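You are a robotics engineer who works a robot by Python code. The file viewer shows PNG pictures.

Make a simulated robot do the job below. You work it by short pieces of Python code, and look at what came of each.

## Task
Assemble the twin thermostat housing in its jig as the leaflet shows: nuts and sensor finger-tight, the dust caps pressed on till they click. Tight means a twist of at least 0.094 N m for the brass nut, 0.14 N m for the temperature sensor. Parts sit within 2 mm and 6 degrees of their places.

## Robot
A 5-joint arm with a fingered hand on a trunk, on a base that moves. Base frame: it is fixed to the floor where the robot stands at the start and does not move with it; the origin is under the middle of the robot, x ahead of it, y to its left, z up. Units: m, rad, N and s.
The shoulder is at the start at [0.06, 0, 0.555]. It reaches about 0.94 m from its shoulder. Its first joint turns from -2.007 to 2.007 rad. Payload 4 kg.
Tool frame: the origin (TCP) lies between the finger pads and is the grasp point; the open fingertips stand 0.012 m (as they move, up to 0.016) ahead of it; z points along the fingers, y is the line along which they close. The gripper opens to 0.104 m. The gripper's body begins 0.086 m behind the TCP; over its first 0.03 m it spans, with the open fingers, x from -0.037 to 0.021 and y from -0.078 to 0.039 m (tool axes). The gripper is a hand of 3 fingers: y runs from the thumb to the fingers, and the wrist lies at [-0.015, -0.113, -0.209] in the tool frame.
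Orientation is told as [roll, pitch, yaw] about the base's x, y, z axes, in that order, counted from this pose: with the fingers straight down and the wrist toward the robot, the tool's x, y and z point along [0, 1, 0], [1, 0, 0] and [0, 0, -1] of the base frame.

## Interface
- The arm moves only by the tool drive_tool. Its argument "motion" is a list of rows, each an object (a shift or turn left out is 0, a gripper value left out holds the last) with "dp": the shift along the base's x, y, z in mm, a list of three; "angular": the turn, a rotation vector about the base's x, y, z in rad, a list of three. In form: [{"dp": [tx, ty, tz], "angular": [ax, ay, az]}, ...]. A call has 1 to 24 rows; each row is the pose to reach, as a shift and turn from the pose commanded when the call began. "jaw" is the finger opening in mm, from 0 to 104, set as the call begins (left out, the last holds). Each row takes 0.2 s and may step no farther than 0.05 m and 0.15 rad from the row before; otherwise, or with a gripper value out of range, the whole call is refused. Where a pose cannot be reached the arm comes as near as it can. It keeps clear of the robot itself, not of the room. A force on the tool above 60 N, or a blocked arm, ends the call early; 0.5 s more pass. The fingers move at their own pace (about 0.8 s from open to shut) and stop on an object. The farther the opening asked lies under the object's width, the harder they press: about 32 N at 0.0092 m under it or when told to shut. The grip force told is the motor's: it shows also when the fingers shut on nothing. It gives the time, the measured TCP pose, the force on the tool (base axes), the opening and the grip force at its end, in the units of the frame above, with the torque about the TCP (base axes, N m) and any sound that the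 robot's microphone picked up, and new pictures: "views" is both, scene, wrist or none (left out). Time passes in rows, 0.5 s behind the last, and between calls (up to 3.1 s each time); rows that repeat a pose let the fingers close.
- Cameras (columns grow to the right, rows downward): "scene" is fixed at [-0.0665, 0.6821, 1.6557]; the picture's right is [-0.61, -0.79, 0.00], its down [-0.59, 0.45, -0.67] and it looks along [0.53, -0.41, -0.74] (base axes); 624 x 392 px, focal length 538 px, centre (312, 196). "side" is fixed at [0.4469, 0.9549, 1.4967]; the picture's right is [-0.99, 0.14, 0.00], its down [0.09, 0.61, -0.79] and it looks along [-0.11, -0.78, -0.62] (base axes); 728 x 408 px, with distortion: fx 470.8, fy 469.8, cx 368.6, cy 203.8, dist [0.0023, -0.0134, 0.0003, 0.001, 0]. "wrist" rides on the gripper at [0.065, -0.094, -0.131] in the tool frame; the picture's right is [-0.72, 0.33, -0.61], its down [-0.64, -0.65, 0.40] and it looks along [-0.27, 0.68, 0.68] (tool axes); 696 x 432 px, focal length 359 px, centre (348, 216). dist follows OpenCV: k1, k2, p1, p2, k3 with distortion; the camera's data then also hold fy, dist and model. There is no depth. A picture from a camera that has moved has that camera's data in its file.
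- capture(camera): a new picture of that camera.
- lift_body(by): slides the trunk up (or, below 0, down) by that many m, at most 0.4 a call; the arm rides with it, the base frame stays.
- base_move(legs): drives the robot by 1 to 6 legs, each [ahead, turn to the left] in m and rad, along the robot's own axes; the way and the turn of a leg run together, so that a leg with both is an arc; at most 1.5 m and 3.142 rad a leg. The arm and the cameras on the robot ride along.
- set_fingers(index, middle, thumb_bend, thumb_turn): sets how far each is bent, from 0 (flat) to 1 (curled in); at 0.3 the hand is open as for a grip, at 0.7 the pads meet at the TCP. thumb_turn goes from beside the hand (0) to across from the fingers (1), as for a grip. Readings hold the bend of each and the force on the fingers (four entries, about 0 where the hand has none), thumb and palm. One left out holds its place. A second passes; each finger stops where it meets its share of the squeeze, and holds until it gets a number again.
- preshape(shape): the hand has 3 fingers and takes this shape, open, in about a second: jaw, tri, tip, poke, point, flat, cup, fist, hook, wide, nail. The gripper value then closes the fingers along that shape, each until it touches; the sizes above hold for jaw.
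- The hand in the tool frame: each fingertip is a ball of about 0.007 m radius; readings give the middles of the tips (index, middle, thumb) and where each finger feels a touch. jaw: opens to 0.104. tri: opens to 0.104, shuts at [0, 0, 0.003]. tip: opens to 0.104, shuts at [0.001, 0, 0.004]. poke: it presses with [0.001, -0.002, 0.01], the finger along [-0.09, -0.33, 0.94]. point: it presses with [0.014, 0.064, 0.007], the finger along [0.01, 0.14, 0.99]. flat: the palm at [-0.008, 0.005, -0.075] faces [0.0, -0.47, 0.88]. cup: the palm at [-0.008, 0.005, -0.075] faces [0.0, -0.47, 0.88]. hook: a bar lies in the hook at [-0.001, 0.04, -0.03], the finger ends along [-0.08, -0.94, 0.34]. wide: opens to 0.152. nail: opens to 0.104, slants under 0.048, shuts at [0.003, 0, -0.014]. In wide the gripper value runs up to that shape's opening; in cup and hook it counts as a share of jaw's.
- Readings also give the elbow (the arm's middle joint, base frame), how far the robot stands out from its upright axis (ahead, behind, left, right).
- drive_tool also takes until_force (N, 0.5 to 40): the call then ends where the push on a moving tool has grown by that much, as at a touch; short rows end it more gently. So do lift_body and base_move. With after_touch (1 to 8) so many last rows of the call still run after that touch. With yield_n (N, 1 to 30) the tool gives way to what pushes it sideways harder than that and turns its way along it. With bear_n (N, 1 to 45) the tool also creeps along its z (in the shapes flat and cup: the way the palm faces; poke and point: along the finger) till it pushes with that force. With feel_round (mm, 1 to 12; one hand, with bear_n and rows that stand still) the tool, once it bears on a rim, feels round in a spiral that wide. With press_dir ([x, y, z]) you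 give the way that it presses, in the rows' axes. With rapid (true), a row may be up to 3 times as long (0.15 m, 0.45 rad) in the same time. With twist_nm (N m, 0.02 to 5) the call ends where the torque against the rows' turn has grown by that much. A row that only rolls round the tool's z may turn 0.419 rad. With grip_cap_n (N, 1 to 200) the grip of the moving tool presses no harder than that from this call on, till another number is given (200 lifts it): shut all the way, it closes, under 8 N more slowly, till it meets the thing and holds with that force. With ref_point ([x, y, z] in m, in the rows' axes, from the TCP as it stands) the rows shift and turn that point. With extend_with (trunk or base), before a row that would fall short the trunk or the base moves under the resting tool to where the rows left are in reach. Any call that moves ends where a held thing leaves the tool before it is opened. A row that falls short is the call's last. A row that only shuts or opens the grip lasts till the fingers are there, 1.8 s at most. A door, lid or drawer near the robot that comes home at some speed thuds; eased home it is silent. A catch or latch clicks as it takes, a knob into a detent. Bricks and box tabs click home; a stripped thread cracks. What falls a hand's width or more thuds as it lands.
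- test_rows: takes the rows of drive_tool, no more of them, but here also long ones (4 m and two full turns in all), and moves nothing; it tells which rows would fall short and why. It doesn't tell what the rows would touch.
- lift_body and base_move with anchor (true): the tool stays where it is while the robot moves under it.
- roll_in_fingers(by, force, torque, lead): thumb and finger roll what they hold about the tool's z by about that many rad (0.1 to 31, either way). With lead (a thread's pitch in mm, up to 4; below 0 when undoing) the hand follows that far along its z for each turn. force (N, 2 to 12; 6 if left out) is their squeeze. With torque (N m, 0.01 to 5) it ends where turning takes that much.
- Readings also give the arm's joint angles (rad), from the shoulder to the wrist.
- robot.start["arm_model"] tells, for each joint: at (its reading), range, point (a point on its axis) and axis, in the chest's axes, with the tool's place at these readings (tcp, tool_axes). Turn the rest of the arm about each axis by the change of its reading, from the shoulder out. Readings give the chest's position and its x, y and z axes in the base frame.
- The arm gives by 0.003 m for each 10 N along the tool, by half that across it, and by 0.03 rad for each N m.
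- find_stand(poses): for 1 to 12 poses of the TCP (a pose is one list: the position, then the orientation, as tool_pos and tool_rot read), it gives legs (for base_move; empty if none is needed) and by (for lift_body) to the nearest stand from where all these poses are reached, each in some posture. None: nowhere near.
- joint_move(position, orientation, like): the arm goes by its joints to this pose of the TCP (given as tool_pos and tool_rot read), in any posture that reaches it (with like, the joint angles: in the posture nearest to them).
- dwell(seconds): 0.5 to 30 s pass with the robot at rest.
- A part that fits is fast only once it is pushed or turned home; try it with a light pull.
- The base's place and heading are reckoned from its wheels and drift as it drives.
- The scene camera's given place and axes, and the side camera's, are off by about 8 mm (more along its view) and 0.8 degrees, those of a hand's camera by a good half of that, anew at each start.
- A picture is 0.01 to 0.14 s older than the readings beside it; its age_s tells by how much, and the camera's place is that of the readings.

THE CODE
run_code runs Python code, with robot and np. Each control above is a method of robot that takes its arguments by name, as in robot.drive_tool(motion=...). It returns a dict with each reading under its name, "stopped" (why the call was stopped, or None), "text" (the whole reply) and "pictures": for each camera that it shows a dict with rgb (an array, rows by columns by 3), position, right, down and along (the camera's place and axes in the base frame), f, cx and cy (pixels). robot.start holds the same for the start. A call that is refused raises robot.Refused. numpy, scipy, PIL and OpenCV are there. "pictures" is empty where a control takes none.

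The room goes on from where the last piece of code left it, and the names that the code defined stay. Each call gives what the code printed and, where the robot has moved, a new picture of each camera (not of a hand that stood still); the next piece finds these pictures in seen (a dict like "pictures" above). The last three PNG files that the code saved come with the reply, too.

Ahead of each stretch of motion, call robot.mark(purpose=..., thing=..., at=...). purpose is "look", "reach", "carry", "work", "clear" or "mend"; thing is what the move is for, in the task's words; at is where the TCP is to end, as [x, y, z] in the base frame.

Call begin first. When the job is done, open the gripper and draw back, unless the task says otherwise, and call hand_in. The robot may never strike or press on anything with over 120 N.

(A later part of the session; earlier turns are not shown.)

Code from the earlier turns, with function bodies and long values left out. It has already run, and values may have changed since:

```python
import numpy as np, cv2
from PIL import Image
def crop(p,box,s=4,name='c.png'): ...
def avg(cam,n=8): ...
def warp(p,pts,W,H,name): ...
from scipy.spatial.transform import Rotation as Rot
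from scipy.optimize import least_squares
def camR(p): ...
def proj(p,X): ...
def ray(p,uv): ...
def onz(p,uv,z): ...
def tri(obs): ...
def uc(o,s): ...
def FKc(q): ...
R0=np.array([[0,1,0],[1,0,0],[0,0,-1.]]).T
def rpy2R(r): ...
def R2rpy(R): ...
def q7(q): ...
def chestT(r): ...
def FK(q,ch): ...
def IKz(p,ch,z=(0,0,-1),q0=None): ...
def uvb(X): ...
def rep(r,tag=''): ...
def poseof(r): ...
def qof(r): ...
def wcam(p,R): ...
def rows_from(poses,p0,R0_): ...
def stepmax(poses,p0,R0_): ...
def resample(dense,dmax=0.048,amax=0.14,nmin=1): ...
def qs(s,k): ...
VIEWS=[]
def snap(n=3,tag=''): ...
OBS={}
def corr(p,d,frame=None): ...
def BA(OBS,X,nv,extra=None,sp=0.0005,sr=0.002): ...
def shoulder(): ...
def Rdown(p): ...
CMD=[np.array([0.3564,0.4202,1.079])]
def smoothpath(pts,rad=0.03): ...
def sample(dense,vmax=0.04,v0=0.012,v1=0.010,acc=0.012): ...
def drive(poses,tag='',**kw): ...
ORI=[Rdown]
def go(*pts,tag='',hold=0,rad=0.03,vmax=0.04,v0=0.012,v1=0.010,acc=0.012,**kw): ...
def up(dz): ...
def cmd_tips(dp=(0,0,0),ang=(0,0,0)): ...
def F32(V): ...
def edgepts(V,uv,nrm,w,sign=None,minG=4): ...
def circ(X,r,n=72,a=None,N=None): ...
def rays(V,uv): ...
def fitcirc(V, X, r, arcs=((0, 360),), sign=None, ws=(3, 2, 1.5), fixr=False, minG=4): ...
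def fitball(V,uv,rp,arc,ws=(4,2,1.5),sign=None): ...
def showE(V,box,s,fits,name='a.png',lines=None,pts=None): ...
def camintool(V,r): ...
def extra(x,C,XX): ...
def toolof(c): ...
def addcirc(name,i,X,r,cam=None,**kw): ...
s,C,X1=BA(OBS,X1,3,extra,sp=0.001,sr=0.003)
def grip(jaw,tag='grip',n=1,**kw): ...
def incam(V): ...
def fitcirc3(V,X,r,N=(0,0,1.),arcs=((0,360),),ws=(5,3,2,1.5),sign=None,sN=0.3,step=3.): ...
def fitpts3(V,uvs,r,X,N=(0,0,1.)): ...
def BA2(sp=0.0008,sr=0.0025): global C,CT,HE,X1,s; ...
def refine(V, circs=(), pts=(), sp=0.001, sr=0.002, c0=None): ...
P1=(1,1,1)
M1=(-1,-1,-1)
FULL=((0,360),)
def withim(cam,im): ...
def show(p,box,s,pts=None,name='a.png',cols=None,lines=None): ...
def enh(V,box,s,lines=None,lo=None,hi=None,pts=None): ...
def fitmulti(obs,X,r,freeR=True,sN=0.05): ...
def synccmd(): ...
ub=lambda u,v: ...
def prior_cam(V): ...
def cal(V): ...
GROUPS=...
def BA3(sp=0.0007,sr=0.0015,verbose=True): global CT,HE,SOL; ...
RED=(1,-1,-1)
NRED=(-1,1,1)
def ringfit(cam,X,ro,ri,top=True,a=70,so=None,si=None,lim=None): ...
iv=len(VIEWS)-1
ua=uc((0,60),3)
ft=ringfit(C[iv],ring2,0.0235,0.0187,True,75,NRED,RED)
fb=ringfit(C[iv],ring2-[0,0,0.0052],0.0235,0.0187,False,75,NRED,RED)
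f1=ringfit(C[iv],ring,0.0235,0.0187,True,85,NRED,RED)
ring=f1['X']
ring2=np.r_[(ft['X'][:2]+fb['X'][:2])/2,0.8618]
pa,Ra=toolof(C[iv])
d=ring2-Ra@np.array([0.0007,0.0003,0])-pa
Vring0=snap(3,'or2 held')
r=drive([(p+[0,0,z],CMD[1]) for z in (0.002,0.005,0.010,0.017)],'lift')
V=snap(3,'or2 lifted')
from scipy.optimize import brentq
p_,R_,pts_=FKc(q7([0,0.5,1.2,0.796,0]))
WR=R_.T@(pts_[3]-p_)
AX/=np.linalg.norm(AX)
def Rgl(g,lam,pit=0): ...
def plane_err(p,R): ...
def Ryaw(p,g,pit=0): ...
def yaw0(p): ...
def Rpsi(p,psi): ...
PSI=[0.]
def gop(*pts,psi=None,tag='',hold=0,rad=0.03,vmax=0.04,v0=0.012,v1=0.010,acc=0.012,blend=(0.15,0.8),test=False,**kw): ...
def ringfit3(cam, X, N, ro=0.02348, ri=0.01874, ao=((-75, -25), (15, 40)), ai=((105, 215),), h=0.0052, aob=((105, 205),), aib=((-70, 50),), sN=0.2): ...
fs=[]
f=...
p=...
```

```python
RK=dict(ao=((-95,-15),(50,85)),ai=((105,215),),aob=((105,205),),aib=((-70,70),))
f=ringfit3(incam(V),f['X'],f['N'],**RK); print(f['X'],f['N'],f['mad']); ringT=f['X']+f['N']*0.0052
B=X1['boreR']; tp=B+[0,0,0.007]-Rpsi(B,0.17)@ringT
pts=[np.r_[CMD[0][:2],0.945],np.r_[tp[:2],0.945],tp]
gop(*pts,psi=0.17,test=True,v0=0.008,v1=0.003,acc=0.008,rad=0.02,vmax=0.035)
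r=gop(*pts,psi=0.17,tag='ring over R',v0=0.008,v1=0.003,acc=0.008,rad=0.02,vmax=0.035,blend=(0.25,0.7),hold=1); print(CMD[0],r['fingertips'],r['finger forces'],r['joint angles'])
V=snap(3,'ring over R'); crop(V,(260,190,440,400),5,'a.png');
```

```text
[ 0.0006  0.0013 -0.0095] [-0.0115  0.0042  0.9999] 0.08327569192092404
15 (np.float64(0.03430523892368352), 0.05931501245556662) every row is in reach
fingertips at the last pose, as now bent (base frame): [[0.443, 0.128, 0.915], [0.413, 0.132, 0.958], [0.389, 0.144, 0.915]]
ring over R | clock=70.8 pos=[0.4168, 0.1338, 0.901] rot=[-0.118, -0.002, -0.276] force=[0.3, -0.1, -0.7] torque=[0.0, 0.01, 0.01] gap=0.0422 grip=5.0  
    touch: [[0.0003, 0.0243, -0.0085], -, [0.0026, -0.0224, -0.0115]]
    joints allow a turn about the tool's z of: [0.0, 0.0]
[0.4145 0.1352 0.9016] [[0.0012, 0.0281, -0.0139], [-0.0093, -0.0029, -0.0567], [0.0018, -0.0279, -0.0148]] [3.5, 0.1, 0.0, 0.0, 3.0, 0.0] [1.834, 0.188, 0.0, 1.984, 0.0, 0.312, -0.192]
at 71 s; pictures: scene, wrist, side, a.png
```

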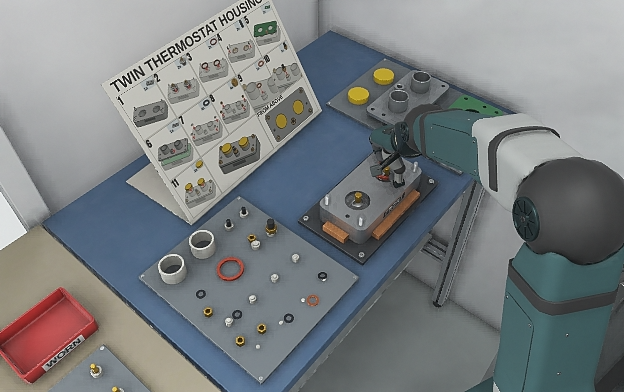

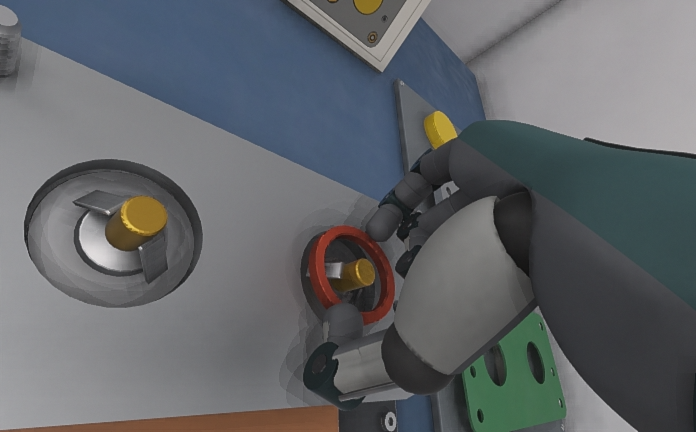

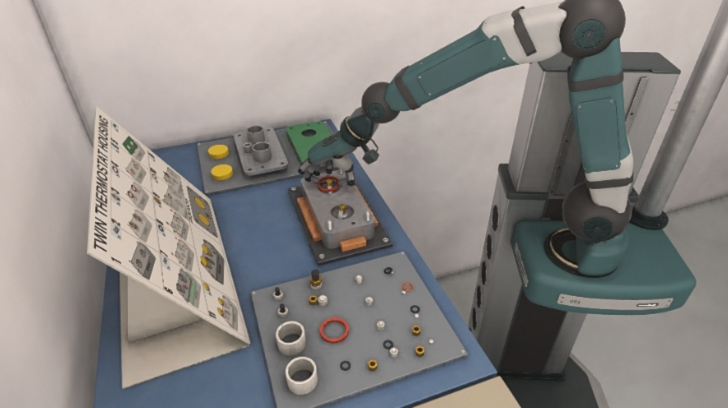

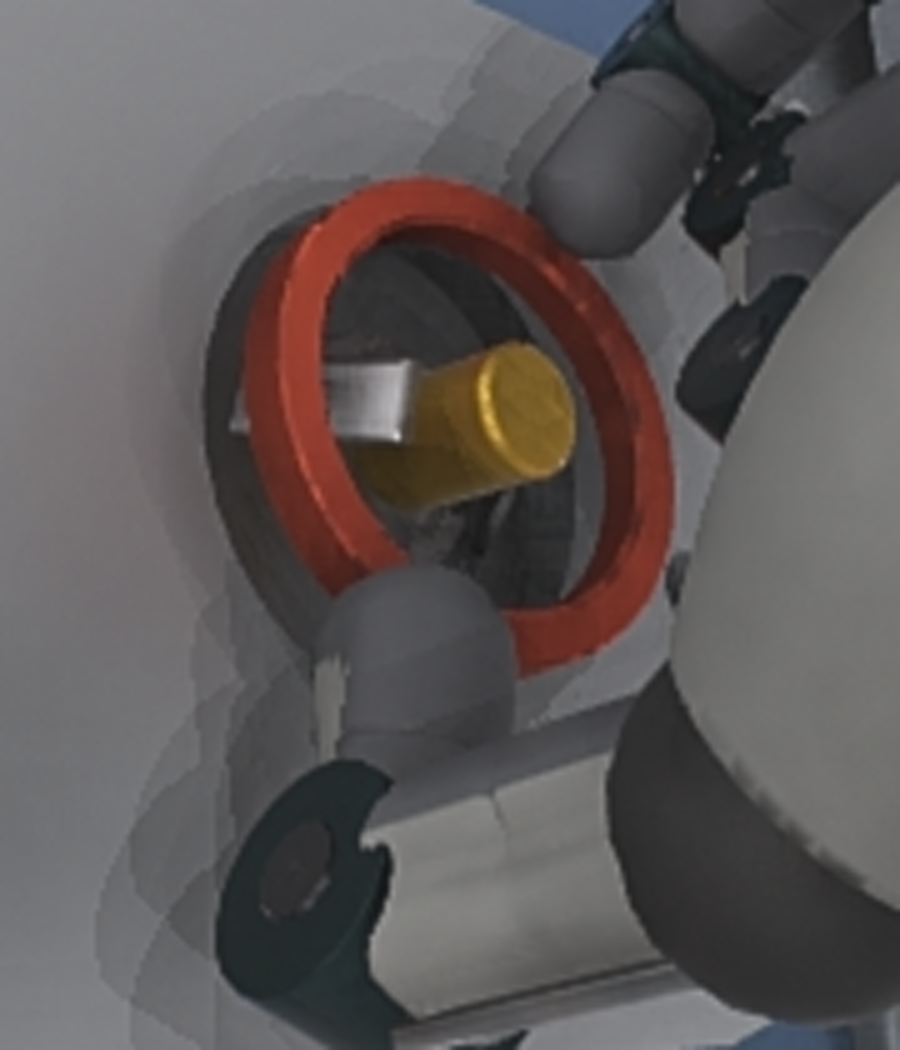

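```python
c=refine(V,[(X1['boreL'],0.0239,FULL,P1),(X1['boreR'],0.0239,((125,230),(-30,20)),P1)],sp=0.0015); pa,Ra=toolof(c); print(c['dx'],c['res'],pa,R2rpy(Ra),CMD[0],R2rpy(CMD[1]))
f=ringfit3(incam(V),f['X'],f['N'],**RK); print(f['X'],f['N'],f['mad']); ringT=f['X']+f['N']*0.0052
e=pa+Ra@ringT-B; print('ring bottom - bore',e,'tool x,y',Ra[:,0]@np.r_[e[:2],0],Ra[:,1]@np.r_[e[:2],0],'N',Ra@f['N'])
showE(c,(280,200,420,360),6,c['fits']+[f],'a.png')
```

```text
[ 0.     -0.0001 -0.0001 -0.001   0.0018  0.0006] 0.25085704783983415 [0.4159 0.1337 0.9006] [-0.1186 -0.0009 -0.2745] [0.4145 0.1352 0.9016] [-0.1193  0.     -0.2703]
[ 0.0007  0.0017 -0.0084] [-0.0184 -0.0411  0.999 ] 0.07712998707548602
ring bottom - bore [ 0.0014 -0.0016  0.0048] tool x,y -0.0011369927812881478 0.0018198324722036986 N [-0.0756 -0.1204 -0.9898]
at 71 s; pictures: a.png
```

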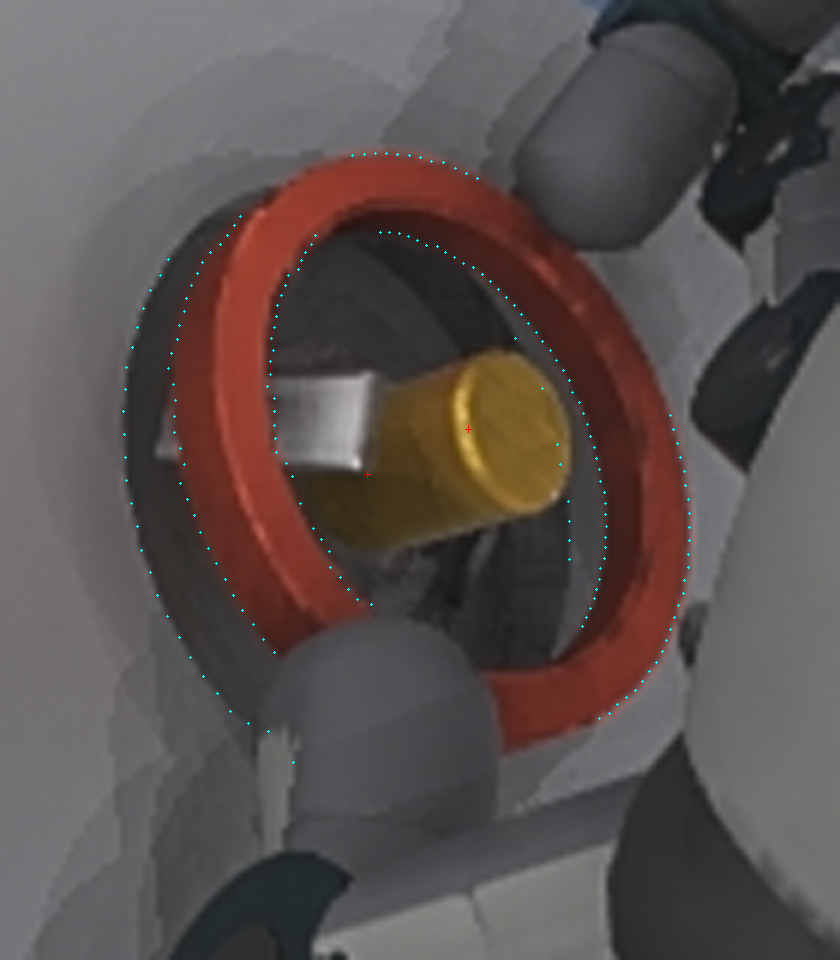

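```python
p=CMD[0].copy(); ps=[p+[-0.0017,0.001,-0.0005],p+[-0.0017,0.001,-0.0015],p+[-0.0017,0.001,-0.003]]
r=drive([(q,ORI[0](q)) for q in ps],'dip'); print(r['fingertips'],r['finger forces'])
V=snap(3,'ring dip')
c=refine(V,[(X1['boreL'],0.0239,FULL,P1),(X1['boreR'],0.0239,((140,220),(-30,10)),P1)],sp=0.0015); pa,Ra=toolof(c); print(c['dx'],c['res'],pa,CMD[0])
f=ringfit3(incam(V),f['X'],f['N'],**RK); print(f['X'],f['N'],f['mad']); ringT=f['X']+f['N']*0.0052
e=pa+Ra@ringT-B; print('ring bottom - bore',e,'N',Ra@f['N'])
showE(c,(280,200,420,360),6,c['fits']+[f],'a.png')
```

```text
dip | clock=71.7 pos=[0.4146, 0.1354, 0.8979] rot=[-0.117, -0.001, -0.275] force=[-0.1, -0.5, 0.1] torque=[-0.01, 0.01, 0.02] gap=0.0422 grip=4.7  
    touch: [[-0.0002, 0.0243, -0.0083], -, [0.0016, -0.0237, -0.0109]]
    joints allow a turn about the tool's z of: [0.0, 0.0]
[[0.0012, 0.0281, -0.0139], [-0.0093, -0.0029, -0.0567], [0.0018, -0.0279, -0.0148]] [3.5, 0.1, 0.1, 0.1, 3.0, 0.1]
[ 0.0001  0.0002 -0.0007 -0.0046  0.0006  0.0001] 0.18887182978278202 [0.4142 0.135  0.8973] [0.4128 0.1362 0.8986]
[ 0.0008  0.0016 -0.0085] [-0.0197 -0.0408  0.999 ] 0.09165098995731966
ring bottom - bore [-0.0003 -0.0002  0.0016] N [-0.0748 -0.1249 -0.9893]
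at 72 s; pictures: scene, wrist, side, a.png
```

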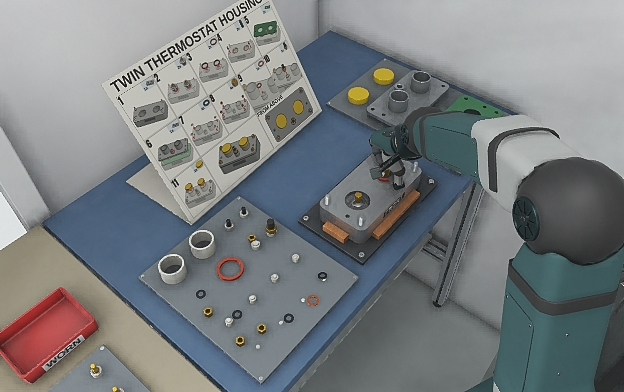

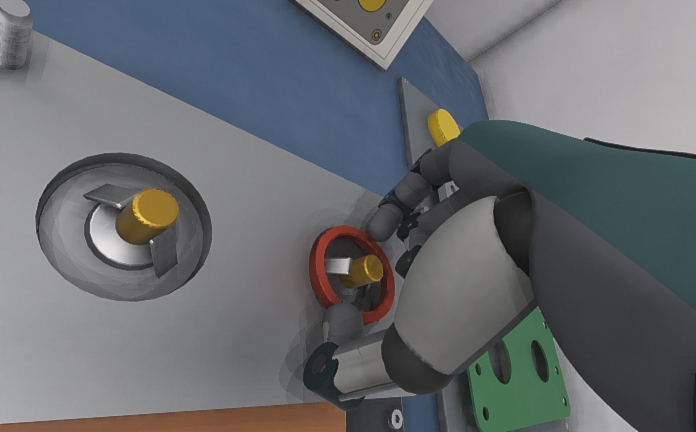

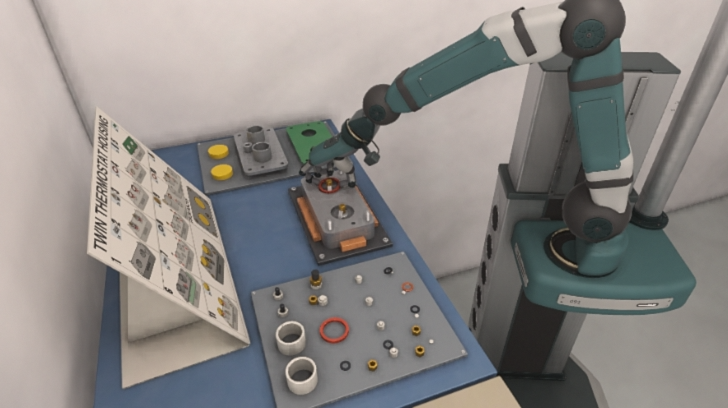

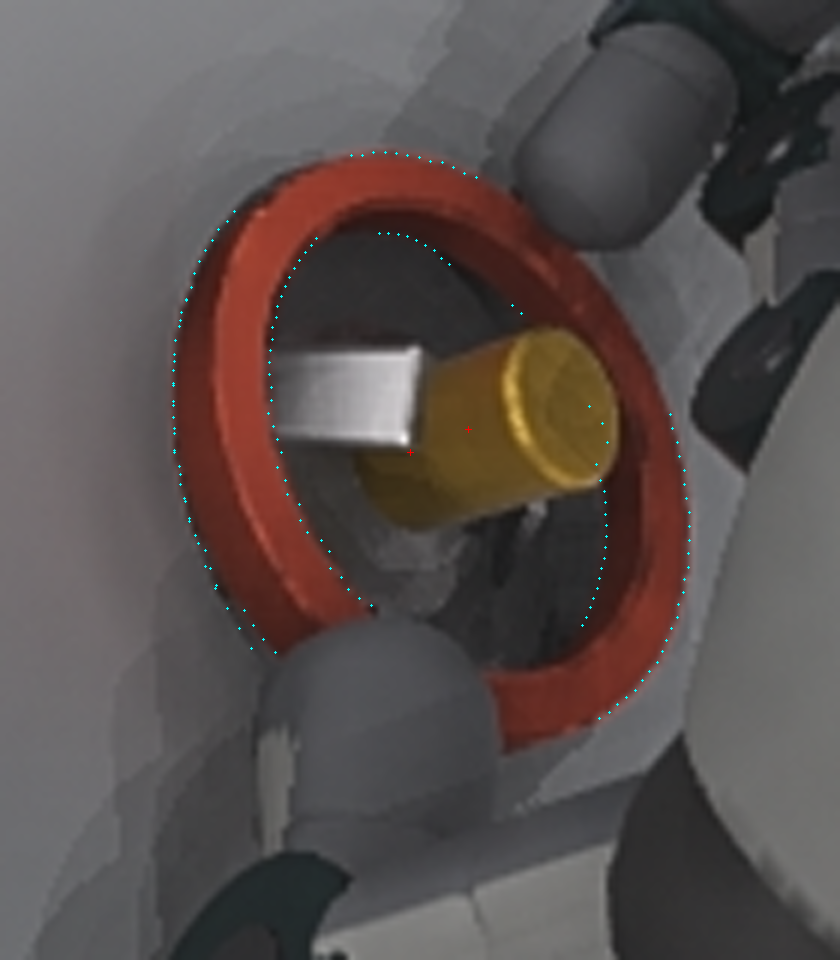

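```python
p=CMD[0].copy(); ps=[p+[0.0004,0.0005,-z] for z in (0.001,0.002,0.003,0.004)]
r=drive([(q,ORI[0](q)) for q in ps],'set',until_force=2.5); print(r['fingertips'],r['finger forces'],CMD[0]-p)
V=snap(2,'ring set'); a=crop(V,(280,200,420,360),5,'a.png')
robot.mark(purpose='clear',thing='sealing ring',at=list(map(float,up(0.04))))
r=grip(49,'release')
V=snap(2,'ring released'); Image.fromarray(np.hstack([a,crop(V,(280,200,420,360),5,'a.png')])).save('a.png')
```

```text
set | clock=72.7 pos=[0.4134, 0.1353, 0.8938] rot=[-0.117, -0.001, -0.275] force=[-0.8, -0.1, 0.8] torque=[-0.02, -0.03, -0.01] gap=0.0422 grip=4.9  
    touch: [[-0.0008, 0.0239, -0.008], -, [0.0021, -0.0222, -0.0099]]
    joints allow a turn about the tool's z of: [0.0, 0.0]
[[0.0012, 0.0281, -0.0139], [-0.0093, -0.0029, -0.0567], [0.0018, -0.0279, -0.0148]] [4.2, 0.1, 0.0, 0.0, 3.3, 0.0] [ 0.0004  0.0005 -0.004 ]
release | clock=73.9 pos=[0.4143, 0.1357, 0.8948] rot=[-0.117, -0.003, -0.275] force=[-0.1, 0.4, 2.6] torque=[-0.02, -0.05, 0.02] gap=0.0486 grip=0.0  
    mean force: [-0.09, 0.13, 1.35]
    touch: [[0.0046, 0.0272, -0.0057], -, [0.0023, -0.0269, -0.0054]]
    joints allow a turn about the tool's z of: [0.0, 0.0]
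   tips [[0.0012, 0.0313, -0.0147], [-0.0093, -0.0029, -0.0567], [0.0011, -0.031, -0.0145]] ff [1.9, 0.0, 0.0, 0.1, 0.4, 0.0]
at 74 s; pictures: scene, wrist, side, a.png
```

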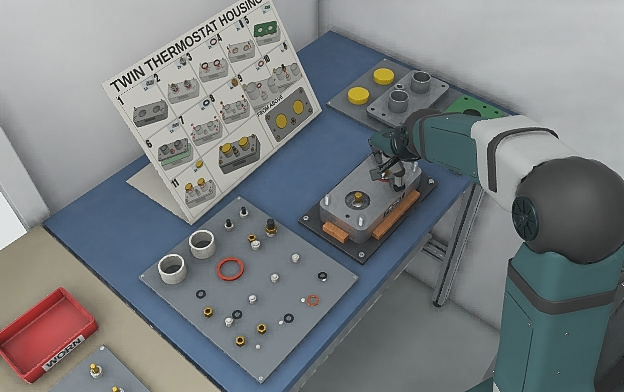

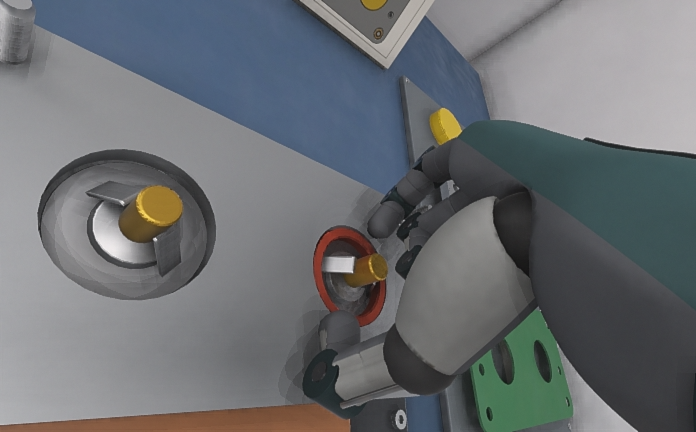

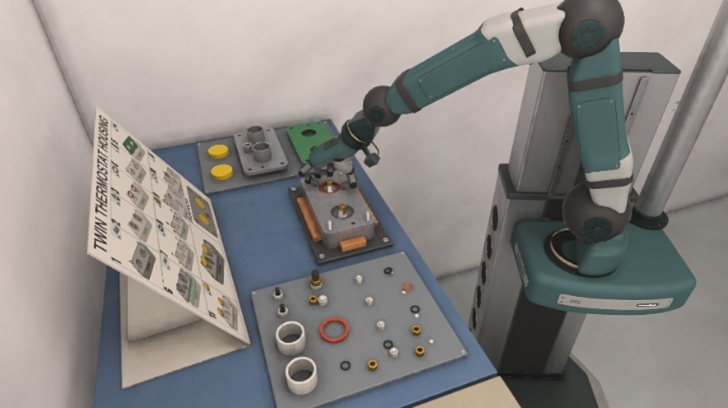

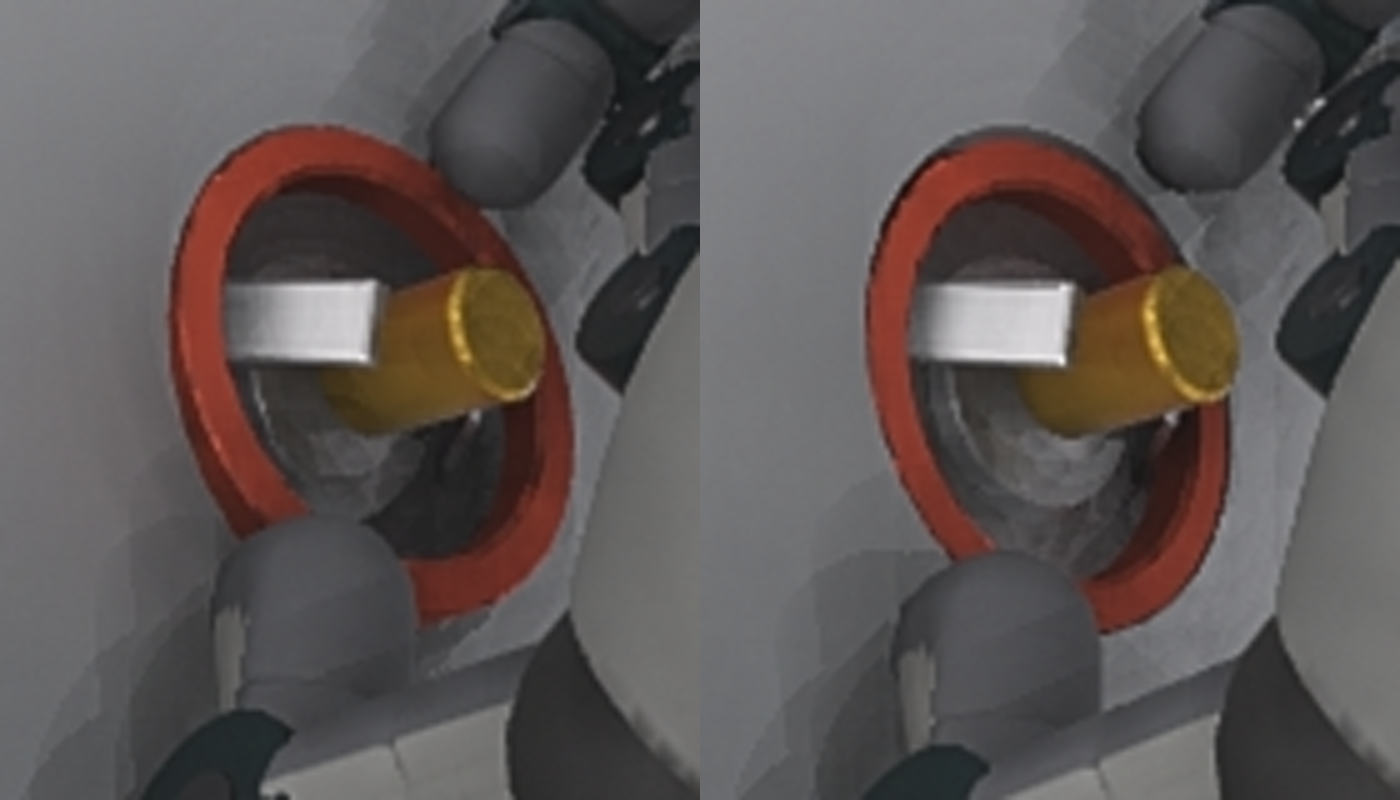

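```python
robot.mark(purpose='reach',thing='sealing ring',at=[0.389,0.475,0.854])
yh=Rdown(ring)[:,1]; t0=ring-0.040*yh; t0[2]=0.868
r=gop(np.r_[CMD[0][:2],0.94],np.r_[t0[:2],0.94],t0,psi=0,tag='over or1',v0=0.006,v1=0.005,acc=0.01,rad=0.02,blend=(0.2,0.6))
V=snap(2,'or1 hook'); c=refine(V,[(X1['w2i'],0.00415,FULL,M1),(X1['w1i'],0.0040,FULL,M1)]); pa,Ra=toolof(c)
ft=ringfit(c,ring,0.0235,0.0187,True,40,NRED,RED); print(pa,CMD[0],ft['X'],ring,Ra.T@(ring-pa),r['fingertips'])
showE(c,(260,150,440,400),4,[ft],'a.png')
```

```text
over or1 | clock=77.2 pos=[0.3912, 0.4739, 0.8645] rot=[0.0, -0.003, 0.241] force=[0.9, -0.3, 0.3] torque=[0.0, -0.02, 0.03] gap=0.0493 grip=0.1  
    joints allow a turn about the tool's z of: [0.0, 0.0]
[0.3909 0.4742 0.8655] [0.3892 0.476  0.868 ] [0.4278 0.4857 0.8618] [0.428  0.4857 0.8618] [0.0023 0.0388 0.0038] [[0.0013, 0.0318, -0.0134], [-0.0091, -0.0032, -0.0478], [0.0015, -0.0331, -0.0137]]
at 77 s; pictures: scene, wrist, side, a.png
```

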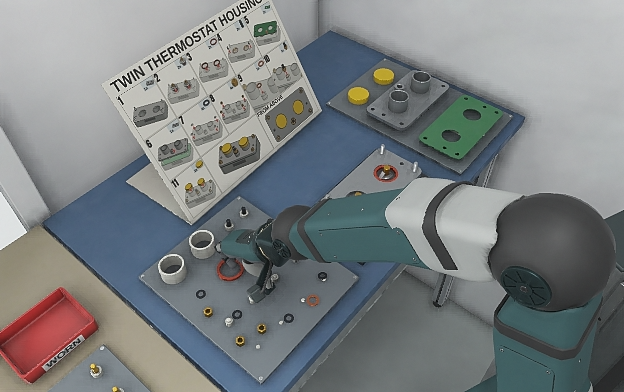

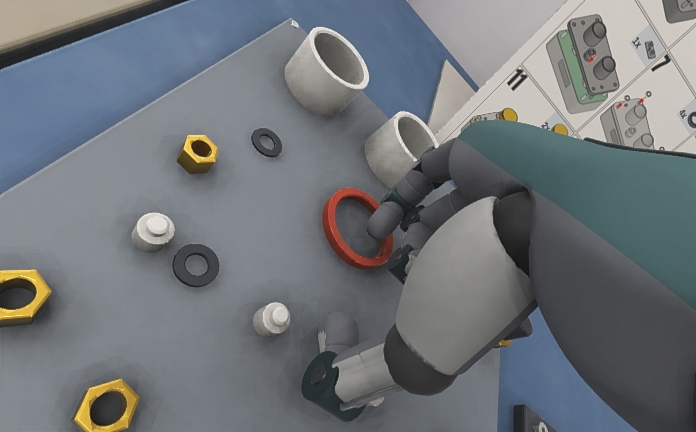

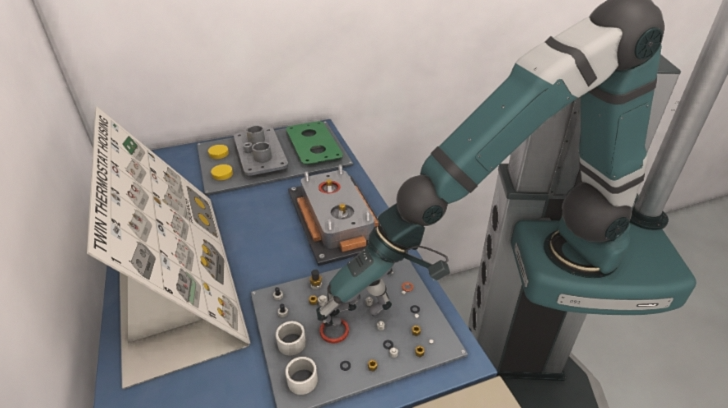

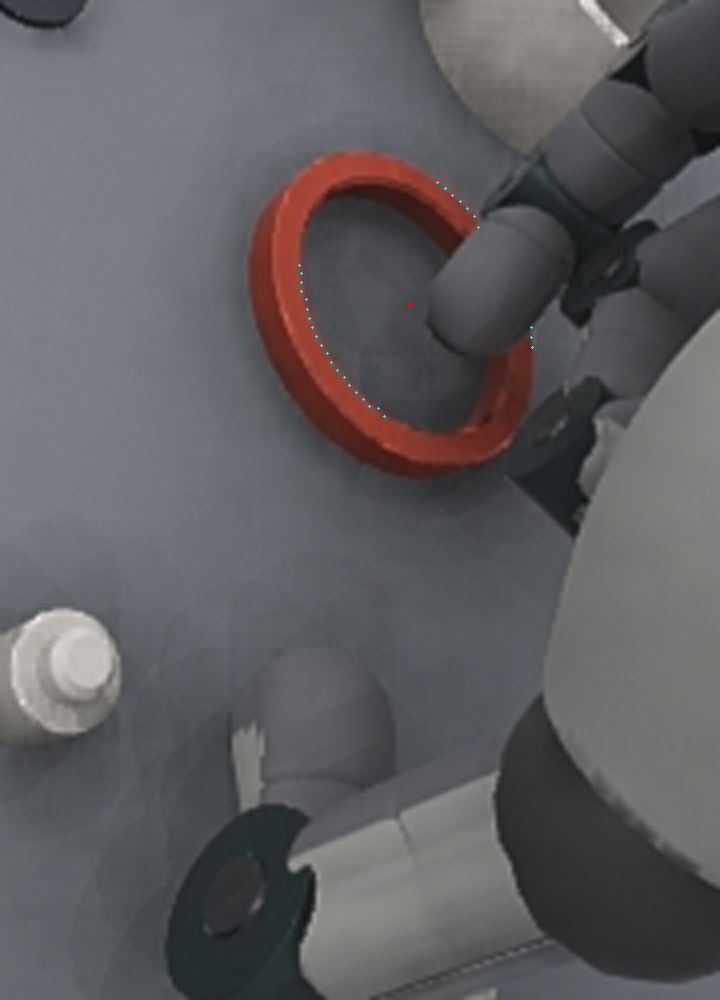

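```python
sc_=synccmd(); print(sc_,CMD[0]); CMD[0]=sc_; CMD[1]=ORI[0](sc_)
robot.mark(purpose='work',thing='sealing ring',at=[0.410,0.477,0.862])
p=CMD[0].copy(); dn=np.array([0,0,0.8533-pa[2]]); dv=-0.0265*np.array([np.cos(np.radians(22)),np.sin(np.radians(22)),0])
ps=[p+dn*0.5,p+dn*0.9,p+dn+dv*0.15,p+dn+dv*0.4,p+dn+dv*0.65,p+dn+dv*0.88,p+dn+dv,p+dn+dv+yh*0.002+[0,0,0.001],p+dn+dv+yh*0.006+[0,0,0.007],p+dn+dv+yh*0.018+[0,0,0.011],p+dn+dv+yh*0.034+[0,0,0.011],p+dn+dv+yh*0.044+[0,0,0.011]]
r=drive([(q,ORI[0](q)) for q in ps],'drag')
V=snap(3,'or1 dragged'); c=refine(V,[(X1['w2i'],0.00415,FULL,M1),(X1['w1i'],0.0040,FULL,M1)]); pa,Ra=toolof(c)
g=np.array([0.4095,0.478,0.8618]); ft=ringfit(c,g,0.0235,0.0187,True,70,NRED,RED); ft=ringfit(c,ft['X'],0.0235,0.0187,True,70,NRED,RED); print(pa,CMD[0],ft['X'],ft['ro'],ft['ri'],Ra.T@(ft['X']-pa),r['fingertips'])
showE(c,(260,150,440,400),4,[ft],'a.png')
```

```text
[0.3907 0.4736 0.8669] [0.3892 0.476  0.868 ]
drag | clock=80.1 pos=[0.4094, 0.4745, 0.8671] rot=[0.0, -0.001, 0.23] force=[0.2, 0.8, 0.0] torque=[0.03, 0.03, -0.02] gap=0.0493 grip=0.1  
    joints allow a turn about the tool's z of: [0.0, 0.0]
[0.4103 0.4745 0.8656] [0.4088 0.4744 0.8658] [0.4106 0.4773 0.8618] 23.667745305042743 18.9249751749932 [0.0027 0.0009 0.0038] [[0.0013, 0.0318, -0.0134], [-0.0091, -0.0032, -0.0478], [0.0015, -0.0331, -0.0137]]
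at 80 s; pictures: scene, wrist, side, a.png
```

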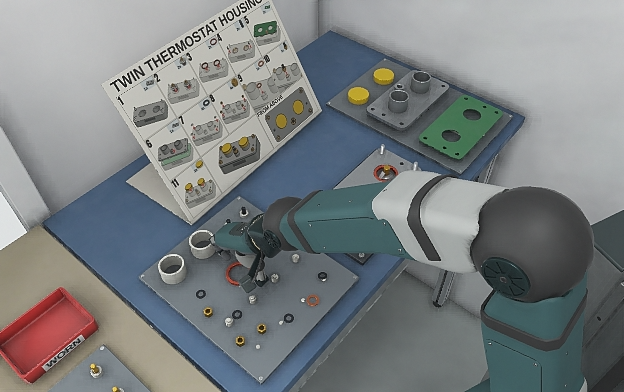

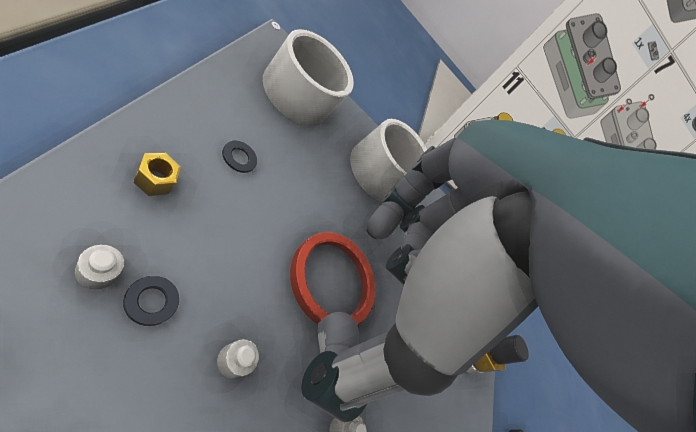

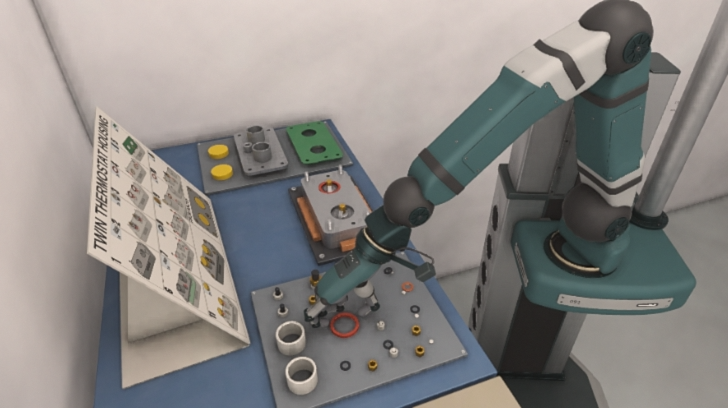

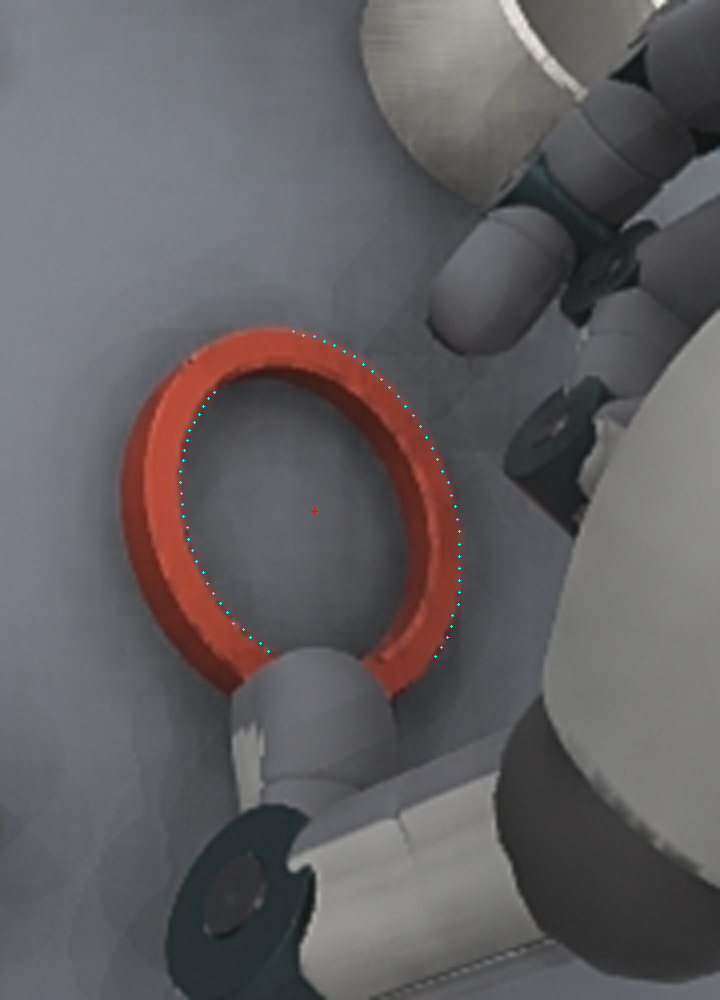

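```python
def drive(poses,tag='',**kw):
    r=robot.drive_tool(motion=rows_from(poses,CMD[0],CMD[1]),**kw); r['cmd']=poses[-1]; rep(r,tag)
    if r['stopped'] or 'bear_n' in kw or 'yield_n' in kw:
        CMD[0]=np.array(r['tool_pos']); CMD[1]=ORI[0](CMD[0]); CMD[0]=synccmd(); CMD[1]=ORI[0](CMD[0])
    else: CMD[0],CMD[1]=poses[-1]
    return r
def line(ps,tag='',**kw): return drive([(q,ORI[0](q)) for q in ps],tag,**kw)
robot.mark(purpose='reach',thing='sealing ring',at=[0.410,0.477,0.852])
d=Ra@np.array([0.002,0.0001,0]); d[2]=0.8545-0.8648; p=CMD[0].copy()
r=line([p+[d[0],d[1],-0.003],p+[d[0],d[1],-0.007],p+d],'down')
r=line([CMD[0]]*4,'press',bear_n=3); print(r['fingertips'],r['finger forces'])
r=grip(0,n=2,grip_cap_n=5,bear_n=3)
Vring0=snap(2,'or1 held')
robot.mark(purpose='carry',thing='sealing ring',at=[0.394,0.225,0.895])
p=CMD[0].copy(); r=line([p+[0,0,z] for z in (0.002,0.005,0.010,0.018)],'lift'); print(r['fingertips'],r['finger forces'])
V=snap(3,'or1 lifted'); f=ringfit3(incam(V),(0.001,0.001,-0.0098),(0,0,1.),**RK); print(f['X'],f['N'],f['mad']); showE(incam(V),(290,200,420,370),5,[f],'a.png')
for psi in (0.08,0.12):
    p=X1['boreL'].copy(); R=Rpsi(p,psi); print(psi,R2rpy(R),[np.round(R.T@(X1[k]-p)*1e3,1) for k in('studFL','studNL')])
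```

```text
down | clock=81.1 pos=[0.4084, 0.4769, 0.8549] rot=[0.002, -0.003, 0.232] force=[0.2, 0.3, -0.1] torque=[0.0, 0.0, 0.0] gap=0.0493 grip=0.1  
    joints allow a turn about the tool's z of: [0.0, 0.0]
press | clock=82.2 pos=[0.4099, 0.4759, 0.8521] rot=[0.004, -0.004, 0.233] force=[-0.1, 0.1, 2.4] torque=[-0.02, -0.01, 0.01] gap=0.049 grip=0.1  
    mean force: [0.12, 0.22, 1.14]
    touch: [[0.0036, 0.029, -0.006], -, [-0.0031, -0.0274, -0.0053]]
    joints allow a turn about the tool's z of: [0.0, 0.0]
[[0.0008, 0.0303, -0.0132], [-0.0091, -0.0032, -0.0478], [0.0011, -0.0318, -0.0142]] [1.6, 0.0, 0.1, 0.0, 1.1, 0.1]
grip | clock=83.1 pos=[0.4096, 0.4768, 0.8519] rot=[0.002, -0.004, 0.233] force=[-0.4, 0.4, 1.6] torque=[-0.01, 0.01, -0.01] gap=0.0423 grip=5.0  
    mean force: [-0.43, 0.38, 1.5]
    touch: [[0.0021, 0.0242, -0.0115], -, [0.0006, -0.0231, -0.012]]
    joints allow a turn about the tool's z of: [0.0, 0.0]
   tips [[0.0006, 0.0285, -0.0138], [-0.0087, -0.0025, -0.05], [0.0005, -0.0286, -0.0148]] ff [4.6, 0.0, 0.0, 0.0, 4.6, 0.0]
lift | clock=84.4 pos=[0.4092, 0.4767, 0.8672] rot=[0.004, -0.003, 0.233] force=[0.5, 1.1, -0.6] torque=[0.0, 0.01, -0.01] gap=0.0421 grip=4.9  
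    touch: [[0.0018, 0.0236, -0.011], -, [-0.0001, -0.0231, -0.0117]]
    joints allow a turn about the tool's z of: [0.0, 0.0]
[[0.0006, 0.0285, -0.0138], [-0.0084, -0.0028, -0.0553], [0.0005, -0.0286, -0.0148]] [3.2, 0.0, 0.1, 0.0, 3.7, 0.1]
[ 0.0008  0.0015 -0.0095] [-0.01   -0.0123  0.9999] 0.09062447052191058
0.08 [-0.0554  0.     -0.2068] [array([ 53.6,  16.3, -25.3]), array([ 19.9, -53.8, -23.4])]
0.12 [-0.0832  0.     -0.1668] [array([ 52.1,  18.5, -26.7]), array([ 21.4, -52.9, -24.1])]
at 84 s; pictures: scene, wrist, side, a.png
```

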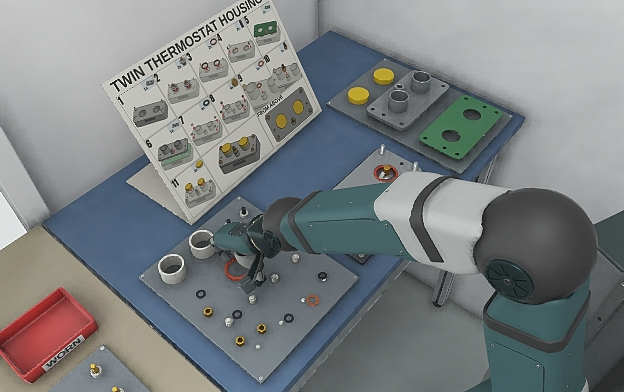

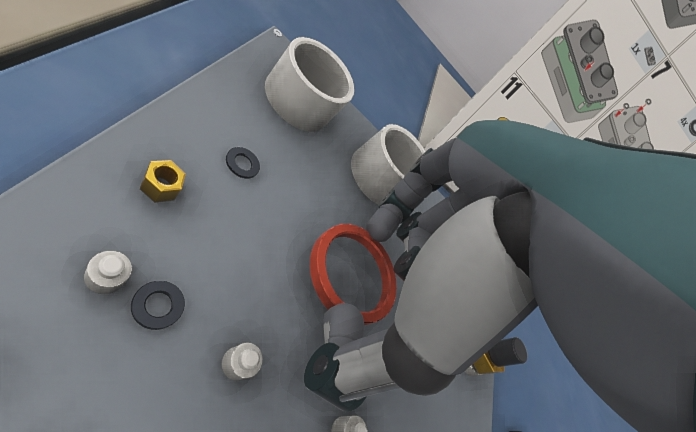

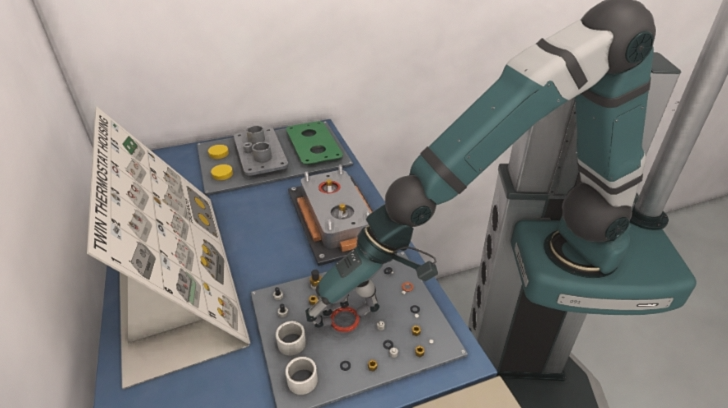

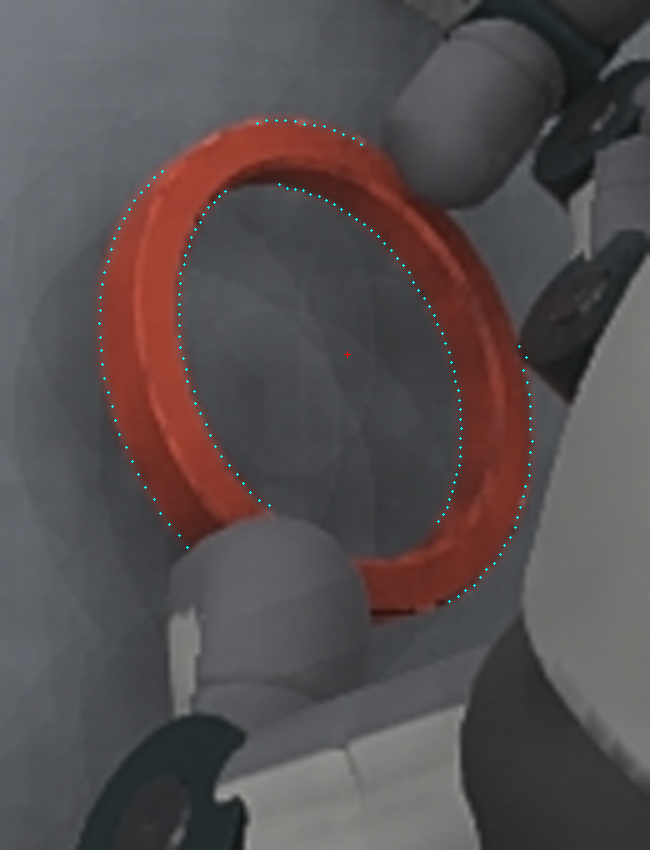

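```python
ringT=f['X']+f['N']*0.0052+[0,0.0002,0.0008]
B=X1['boreL']; tp=B+[0,0,0.0055]-Rpsi(B,0.12)@ringT
r=gop(np.r_[CMD[0][:2],0.94],np.r_[tp[:2],0.94],tp,psi=0.12,tag='ring over L',v0=0.008,v1=0.003,acc=0.008,rad=0.018,vmax=0.035,blend=(0.25,0.7)); print(CMD[0],r['fingertips'],r['finger forces'])
V=snap(3,'ring over L')
c=refine(V,[(X1['dhL'],0.00405,FULL,P1),(X1['boreL'],0.0239,((125,230),(-30,10)),P1)],sp=0.0015,sr=0.001); pa,Ra=toolof(c); print(c['dx'],c['res'],pa,CMD[0])
f=ringfit3(incam(V),f['X']+[0,0,0.0008],f['N'],**RK); print(f['X'],f['N'],f['mad']); ringT=f['X']+f['N']*0.0052
e=pa+Ra@ringT-B; print('ring bottom - bore',e,'N',Ra@f['N'])
showE(c,(230,140,420,400),4.5,c['fits']+[f],'a.png',pts=proj(c,np.array([X1['studFL'],X1['studNL']])))
```

```text
ring over L | clock=87.7 pos=[0.3937, 0.2242, 0.9017] rot=[-0.081, 0.001, -0.17] force=[0.8, -0.1, -0.8] torque=[0.02, 0.01, -0.02] gap=0.0398 grip=2.5  
    touch: [[0.0036, 0.0231, -0.0068], -, [0.0014, -0.024, -0.0064]]
    joints allow a turn about the tool's z of: [0.0, 0.0]
[0.3924 0.2245 0.9009] [[0.0009, 0.0274, -0.014], [-0.0088, -0.0019, -0.057], [0.0009, -0.0278, -0.0145]] [3.3, 0.0, 0.0, 0.1, 3.3, 0.1]
[-0.0007  0.0007  0.0009 -0.0002 -0.0001 -0.0005] 0.40474605125490354 [0.3915 0.2253 0.9019] [0.3924 0.2245 0.9009]
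[ 0.0038 -0.0032 -0.012 ] [-0.0622 -0.0295  0.9976] 0.11748270136152303
ring bottom - bore [-0.0053  0.0045  0.0096] N [-0.0549 -0.1353 -0.9893]
at 88 s; pictures: scene, wrist, side, a.png
```

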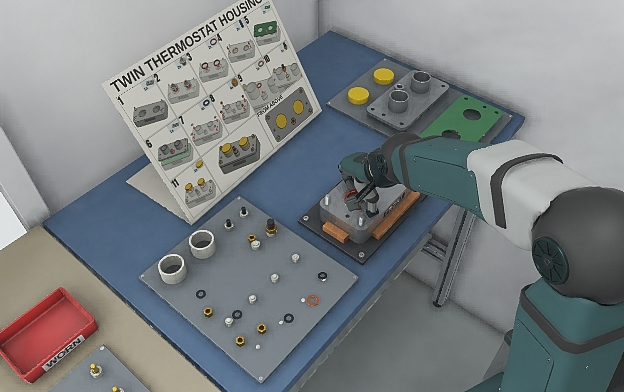

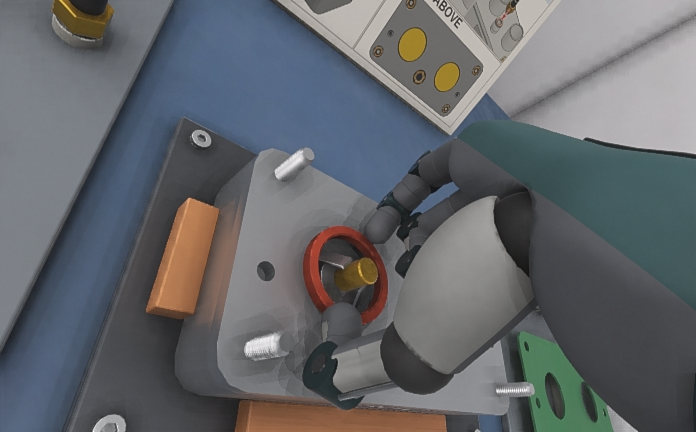

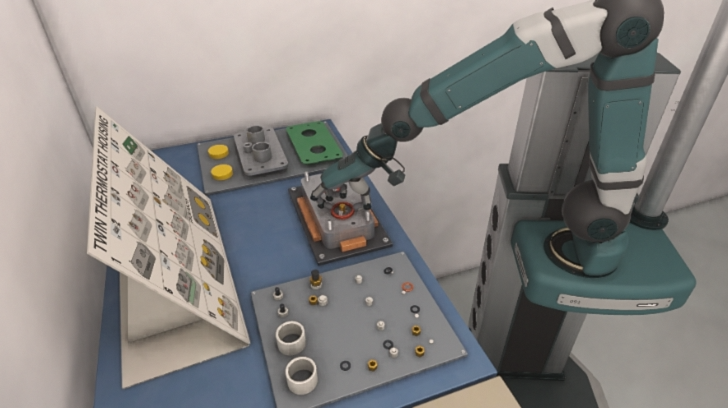

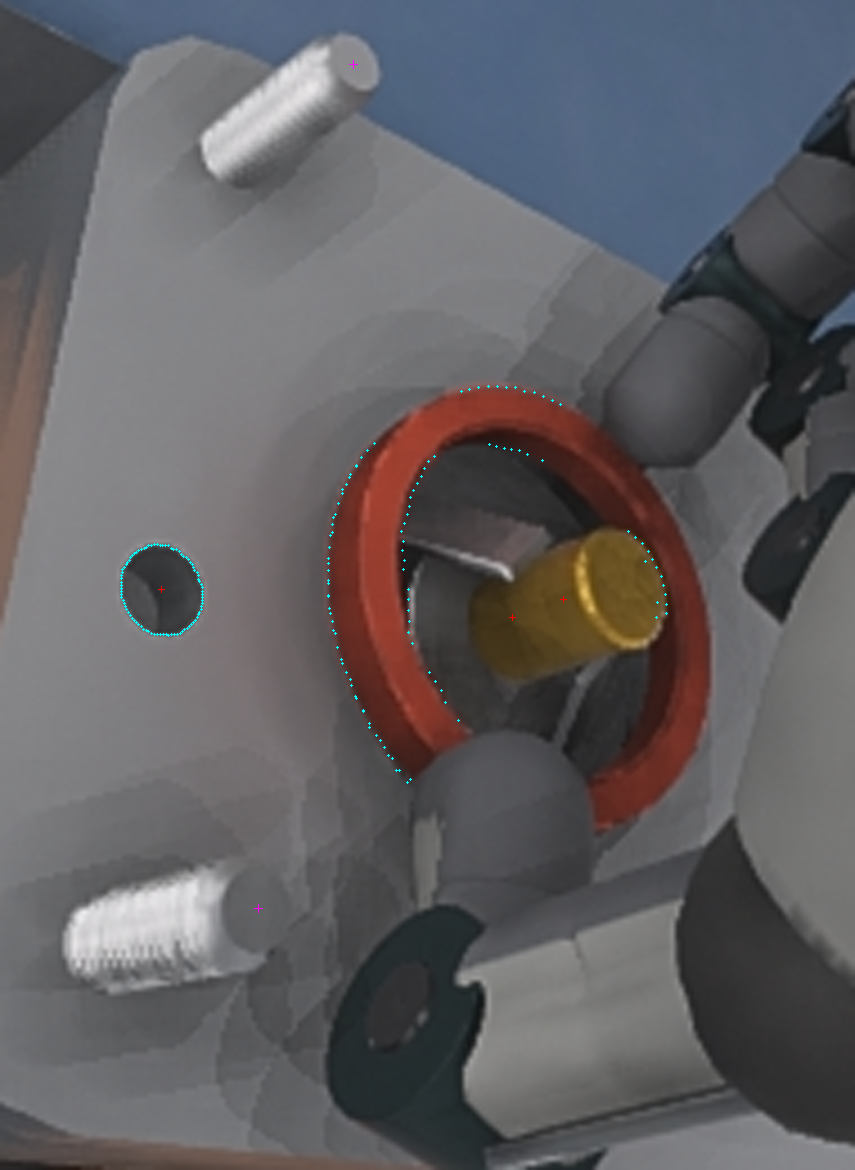

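```python
ua=uc((230,140),4.5)
c=refine(V,[(X1['dhL'],0.00405,FULL,P1)],[(X1['studFL'],ua(355,63)),(X1['studNR'],(530.3,389.7)),(X1['jigFL'],(201.5,138.3))],sp=0.0015,sr=0.001); pa,Ra=toolof(c); print(c['dx'],c['res'],pa,CMD[0])
RK2=dict(ao=((-95,-15),(50,85)),ai=((105,215),),aob=((105,205),),aib=((-80,-35),(15,70)))
f=ringfit3(incam(V),(0.0015,0.001,-0.006),(-0.05,0,1.),**RK2); print(f['X'],f['N'],f['mad']); ringT=f['X']+f['N']*0.0052
e=pa+Ra@ringT-B; print('ring bottom - bore',e,'N',Ra@f['N'])
showE(c,(280,200,420,360),6,[f],'a.png',lines=[proj(c,circ(B,0.0239))])
```

```text
[-0.0001  0.0004 -0.0002 -0.0011  0.0002  0.0005] 0.2839355530808175 [0.3921 0.225  0.9009] [0.3924 0.2245 0.9009]
[ 0.002   0.0011 -0.0055] [0.0203 0.0002 0.9998] 0.08252656285549081
ring bottom - bore [-0.0007  0.0015  0.0021] N [-0.012  -0.0605 -0.9981]
at 88 s; pictures: a.png
```

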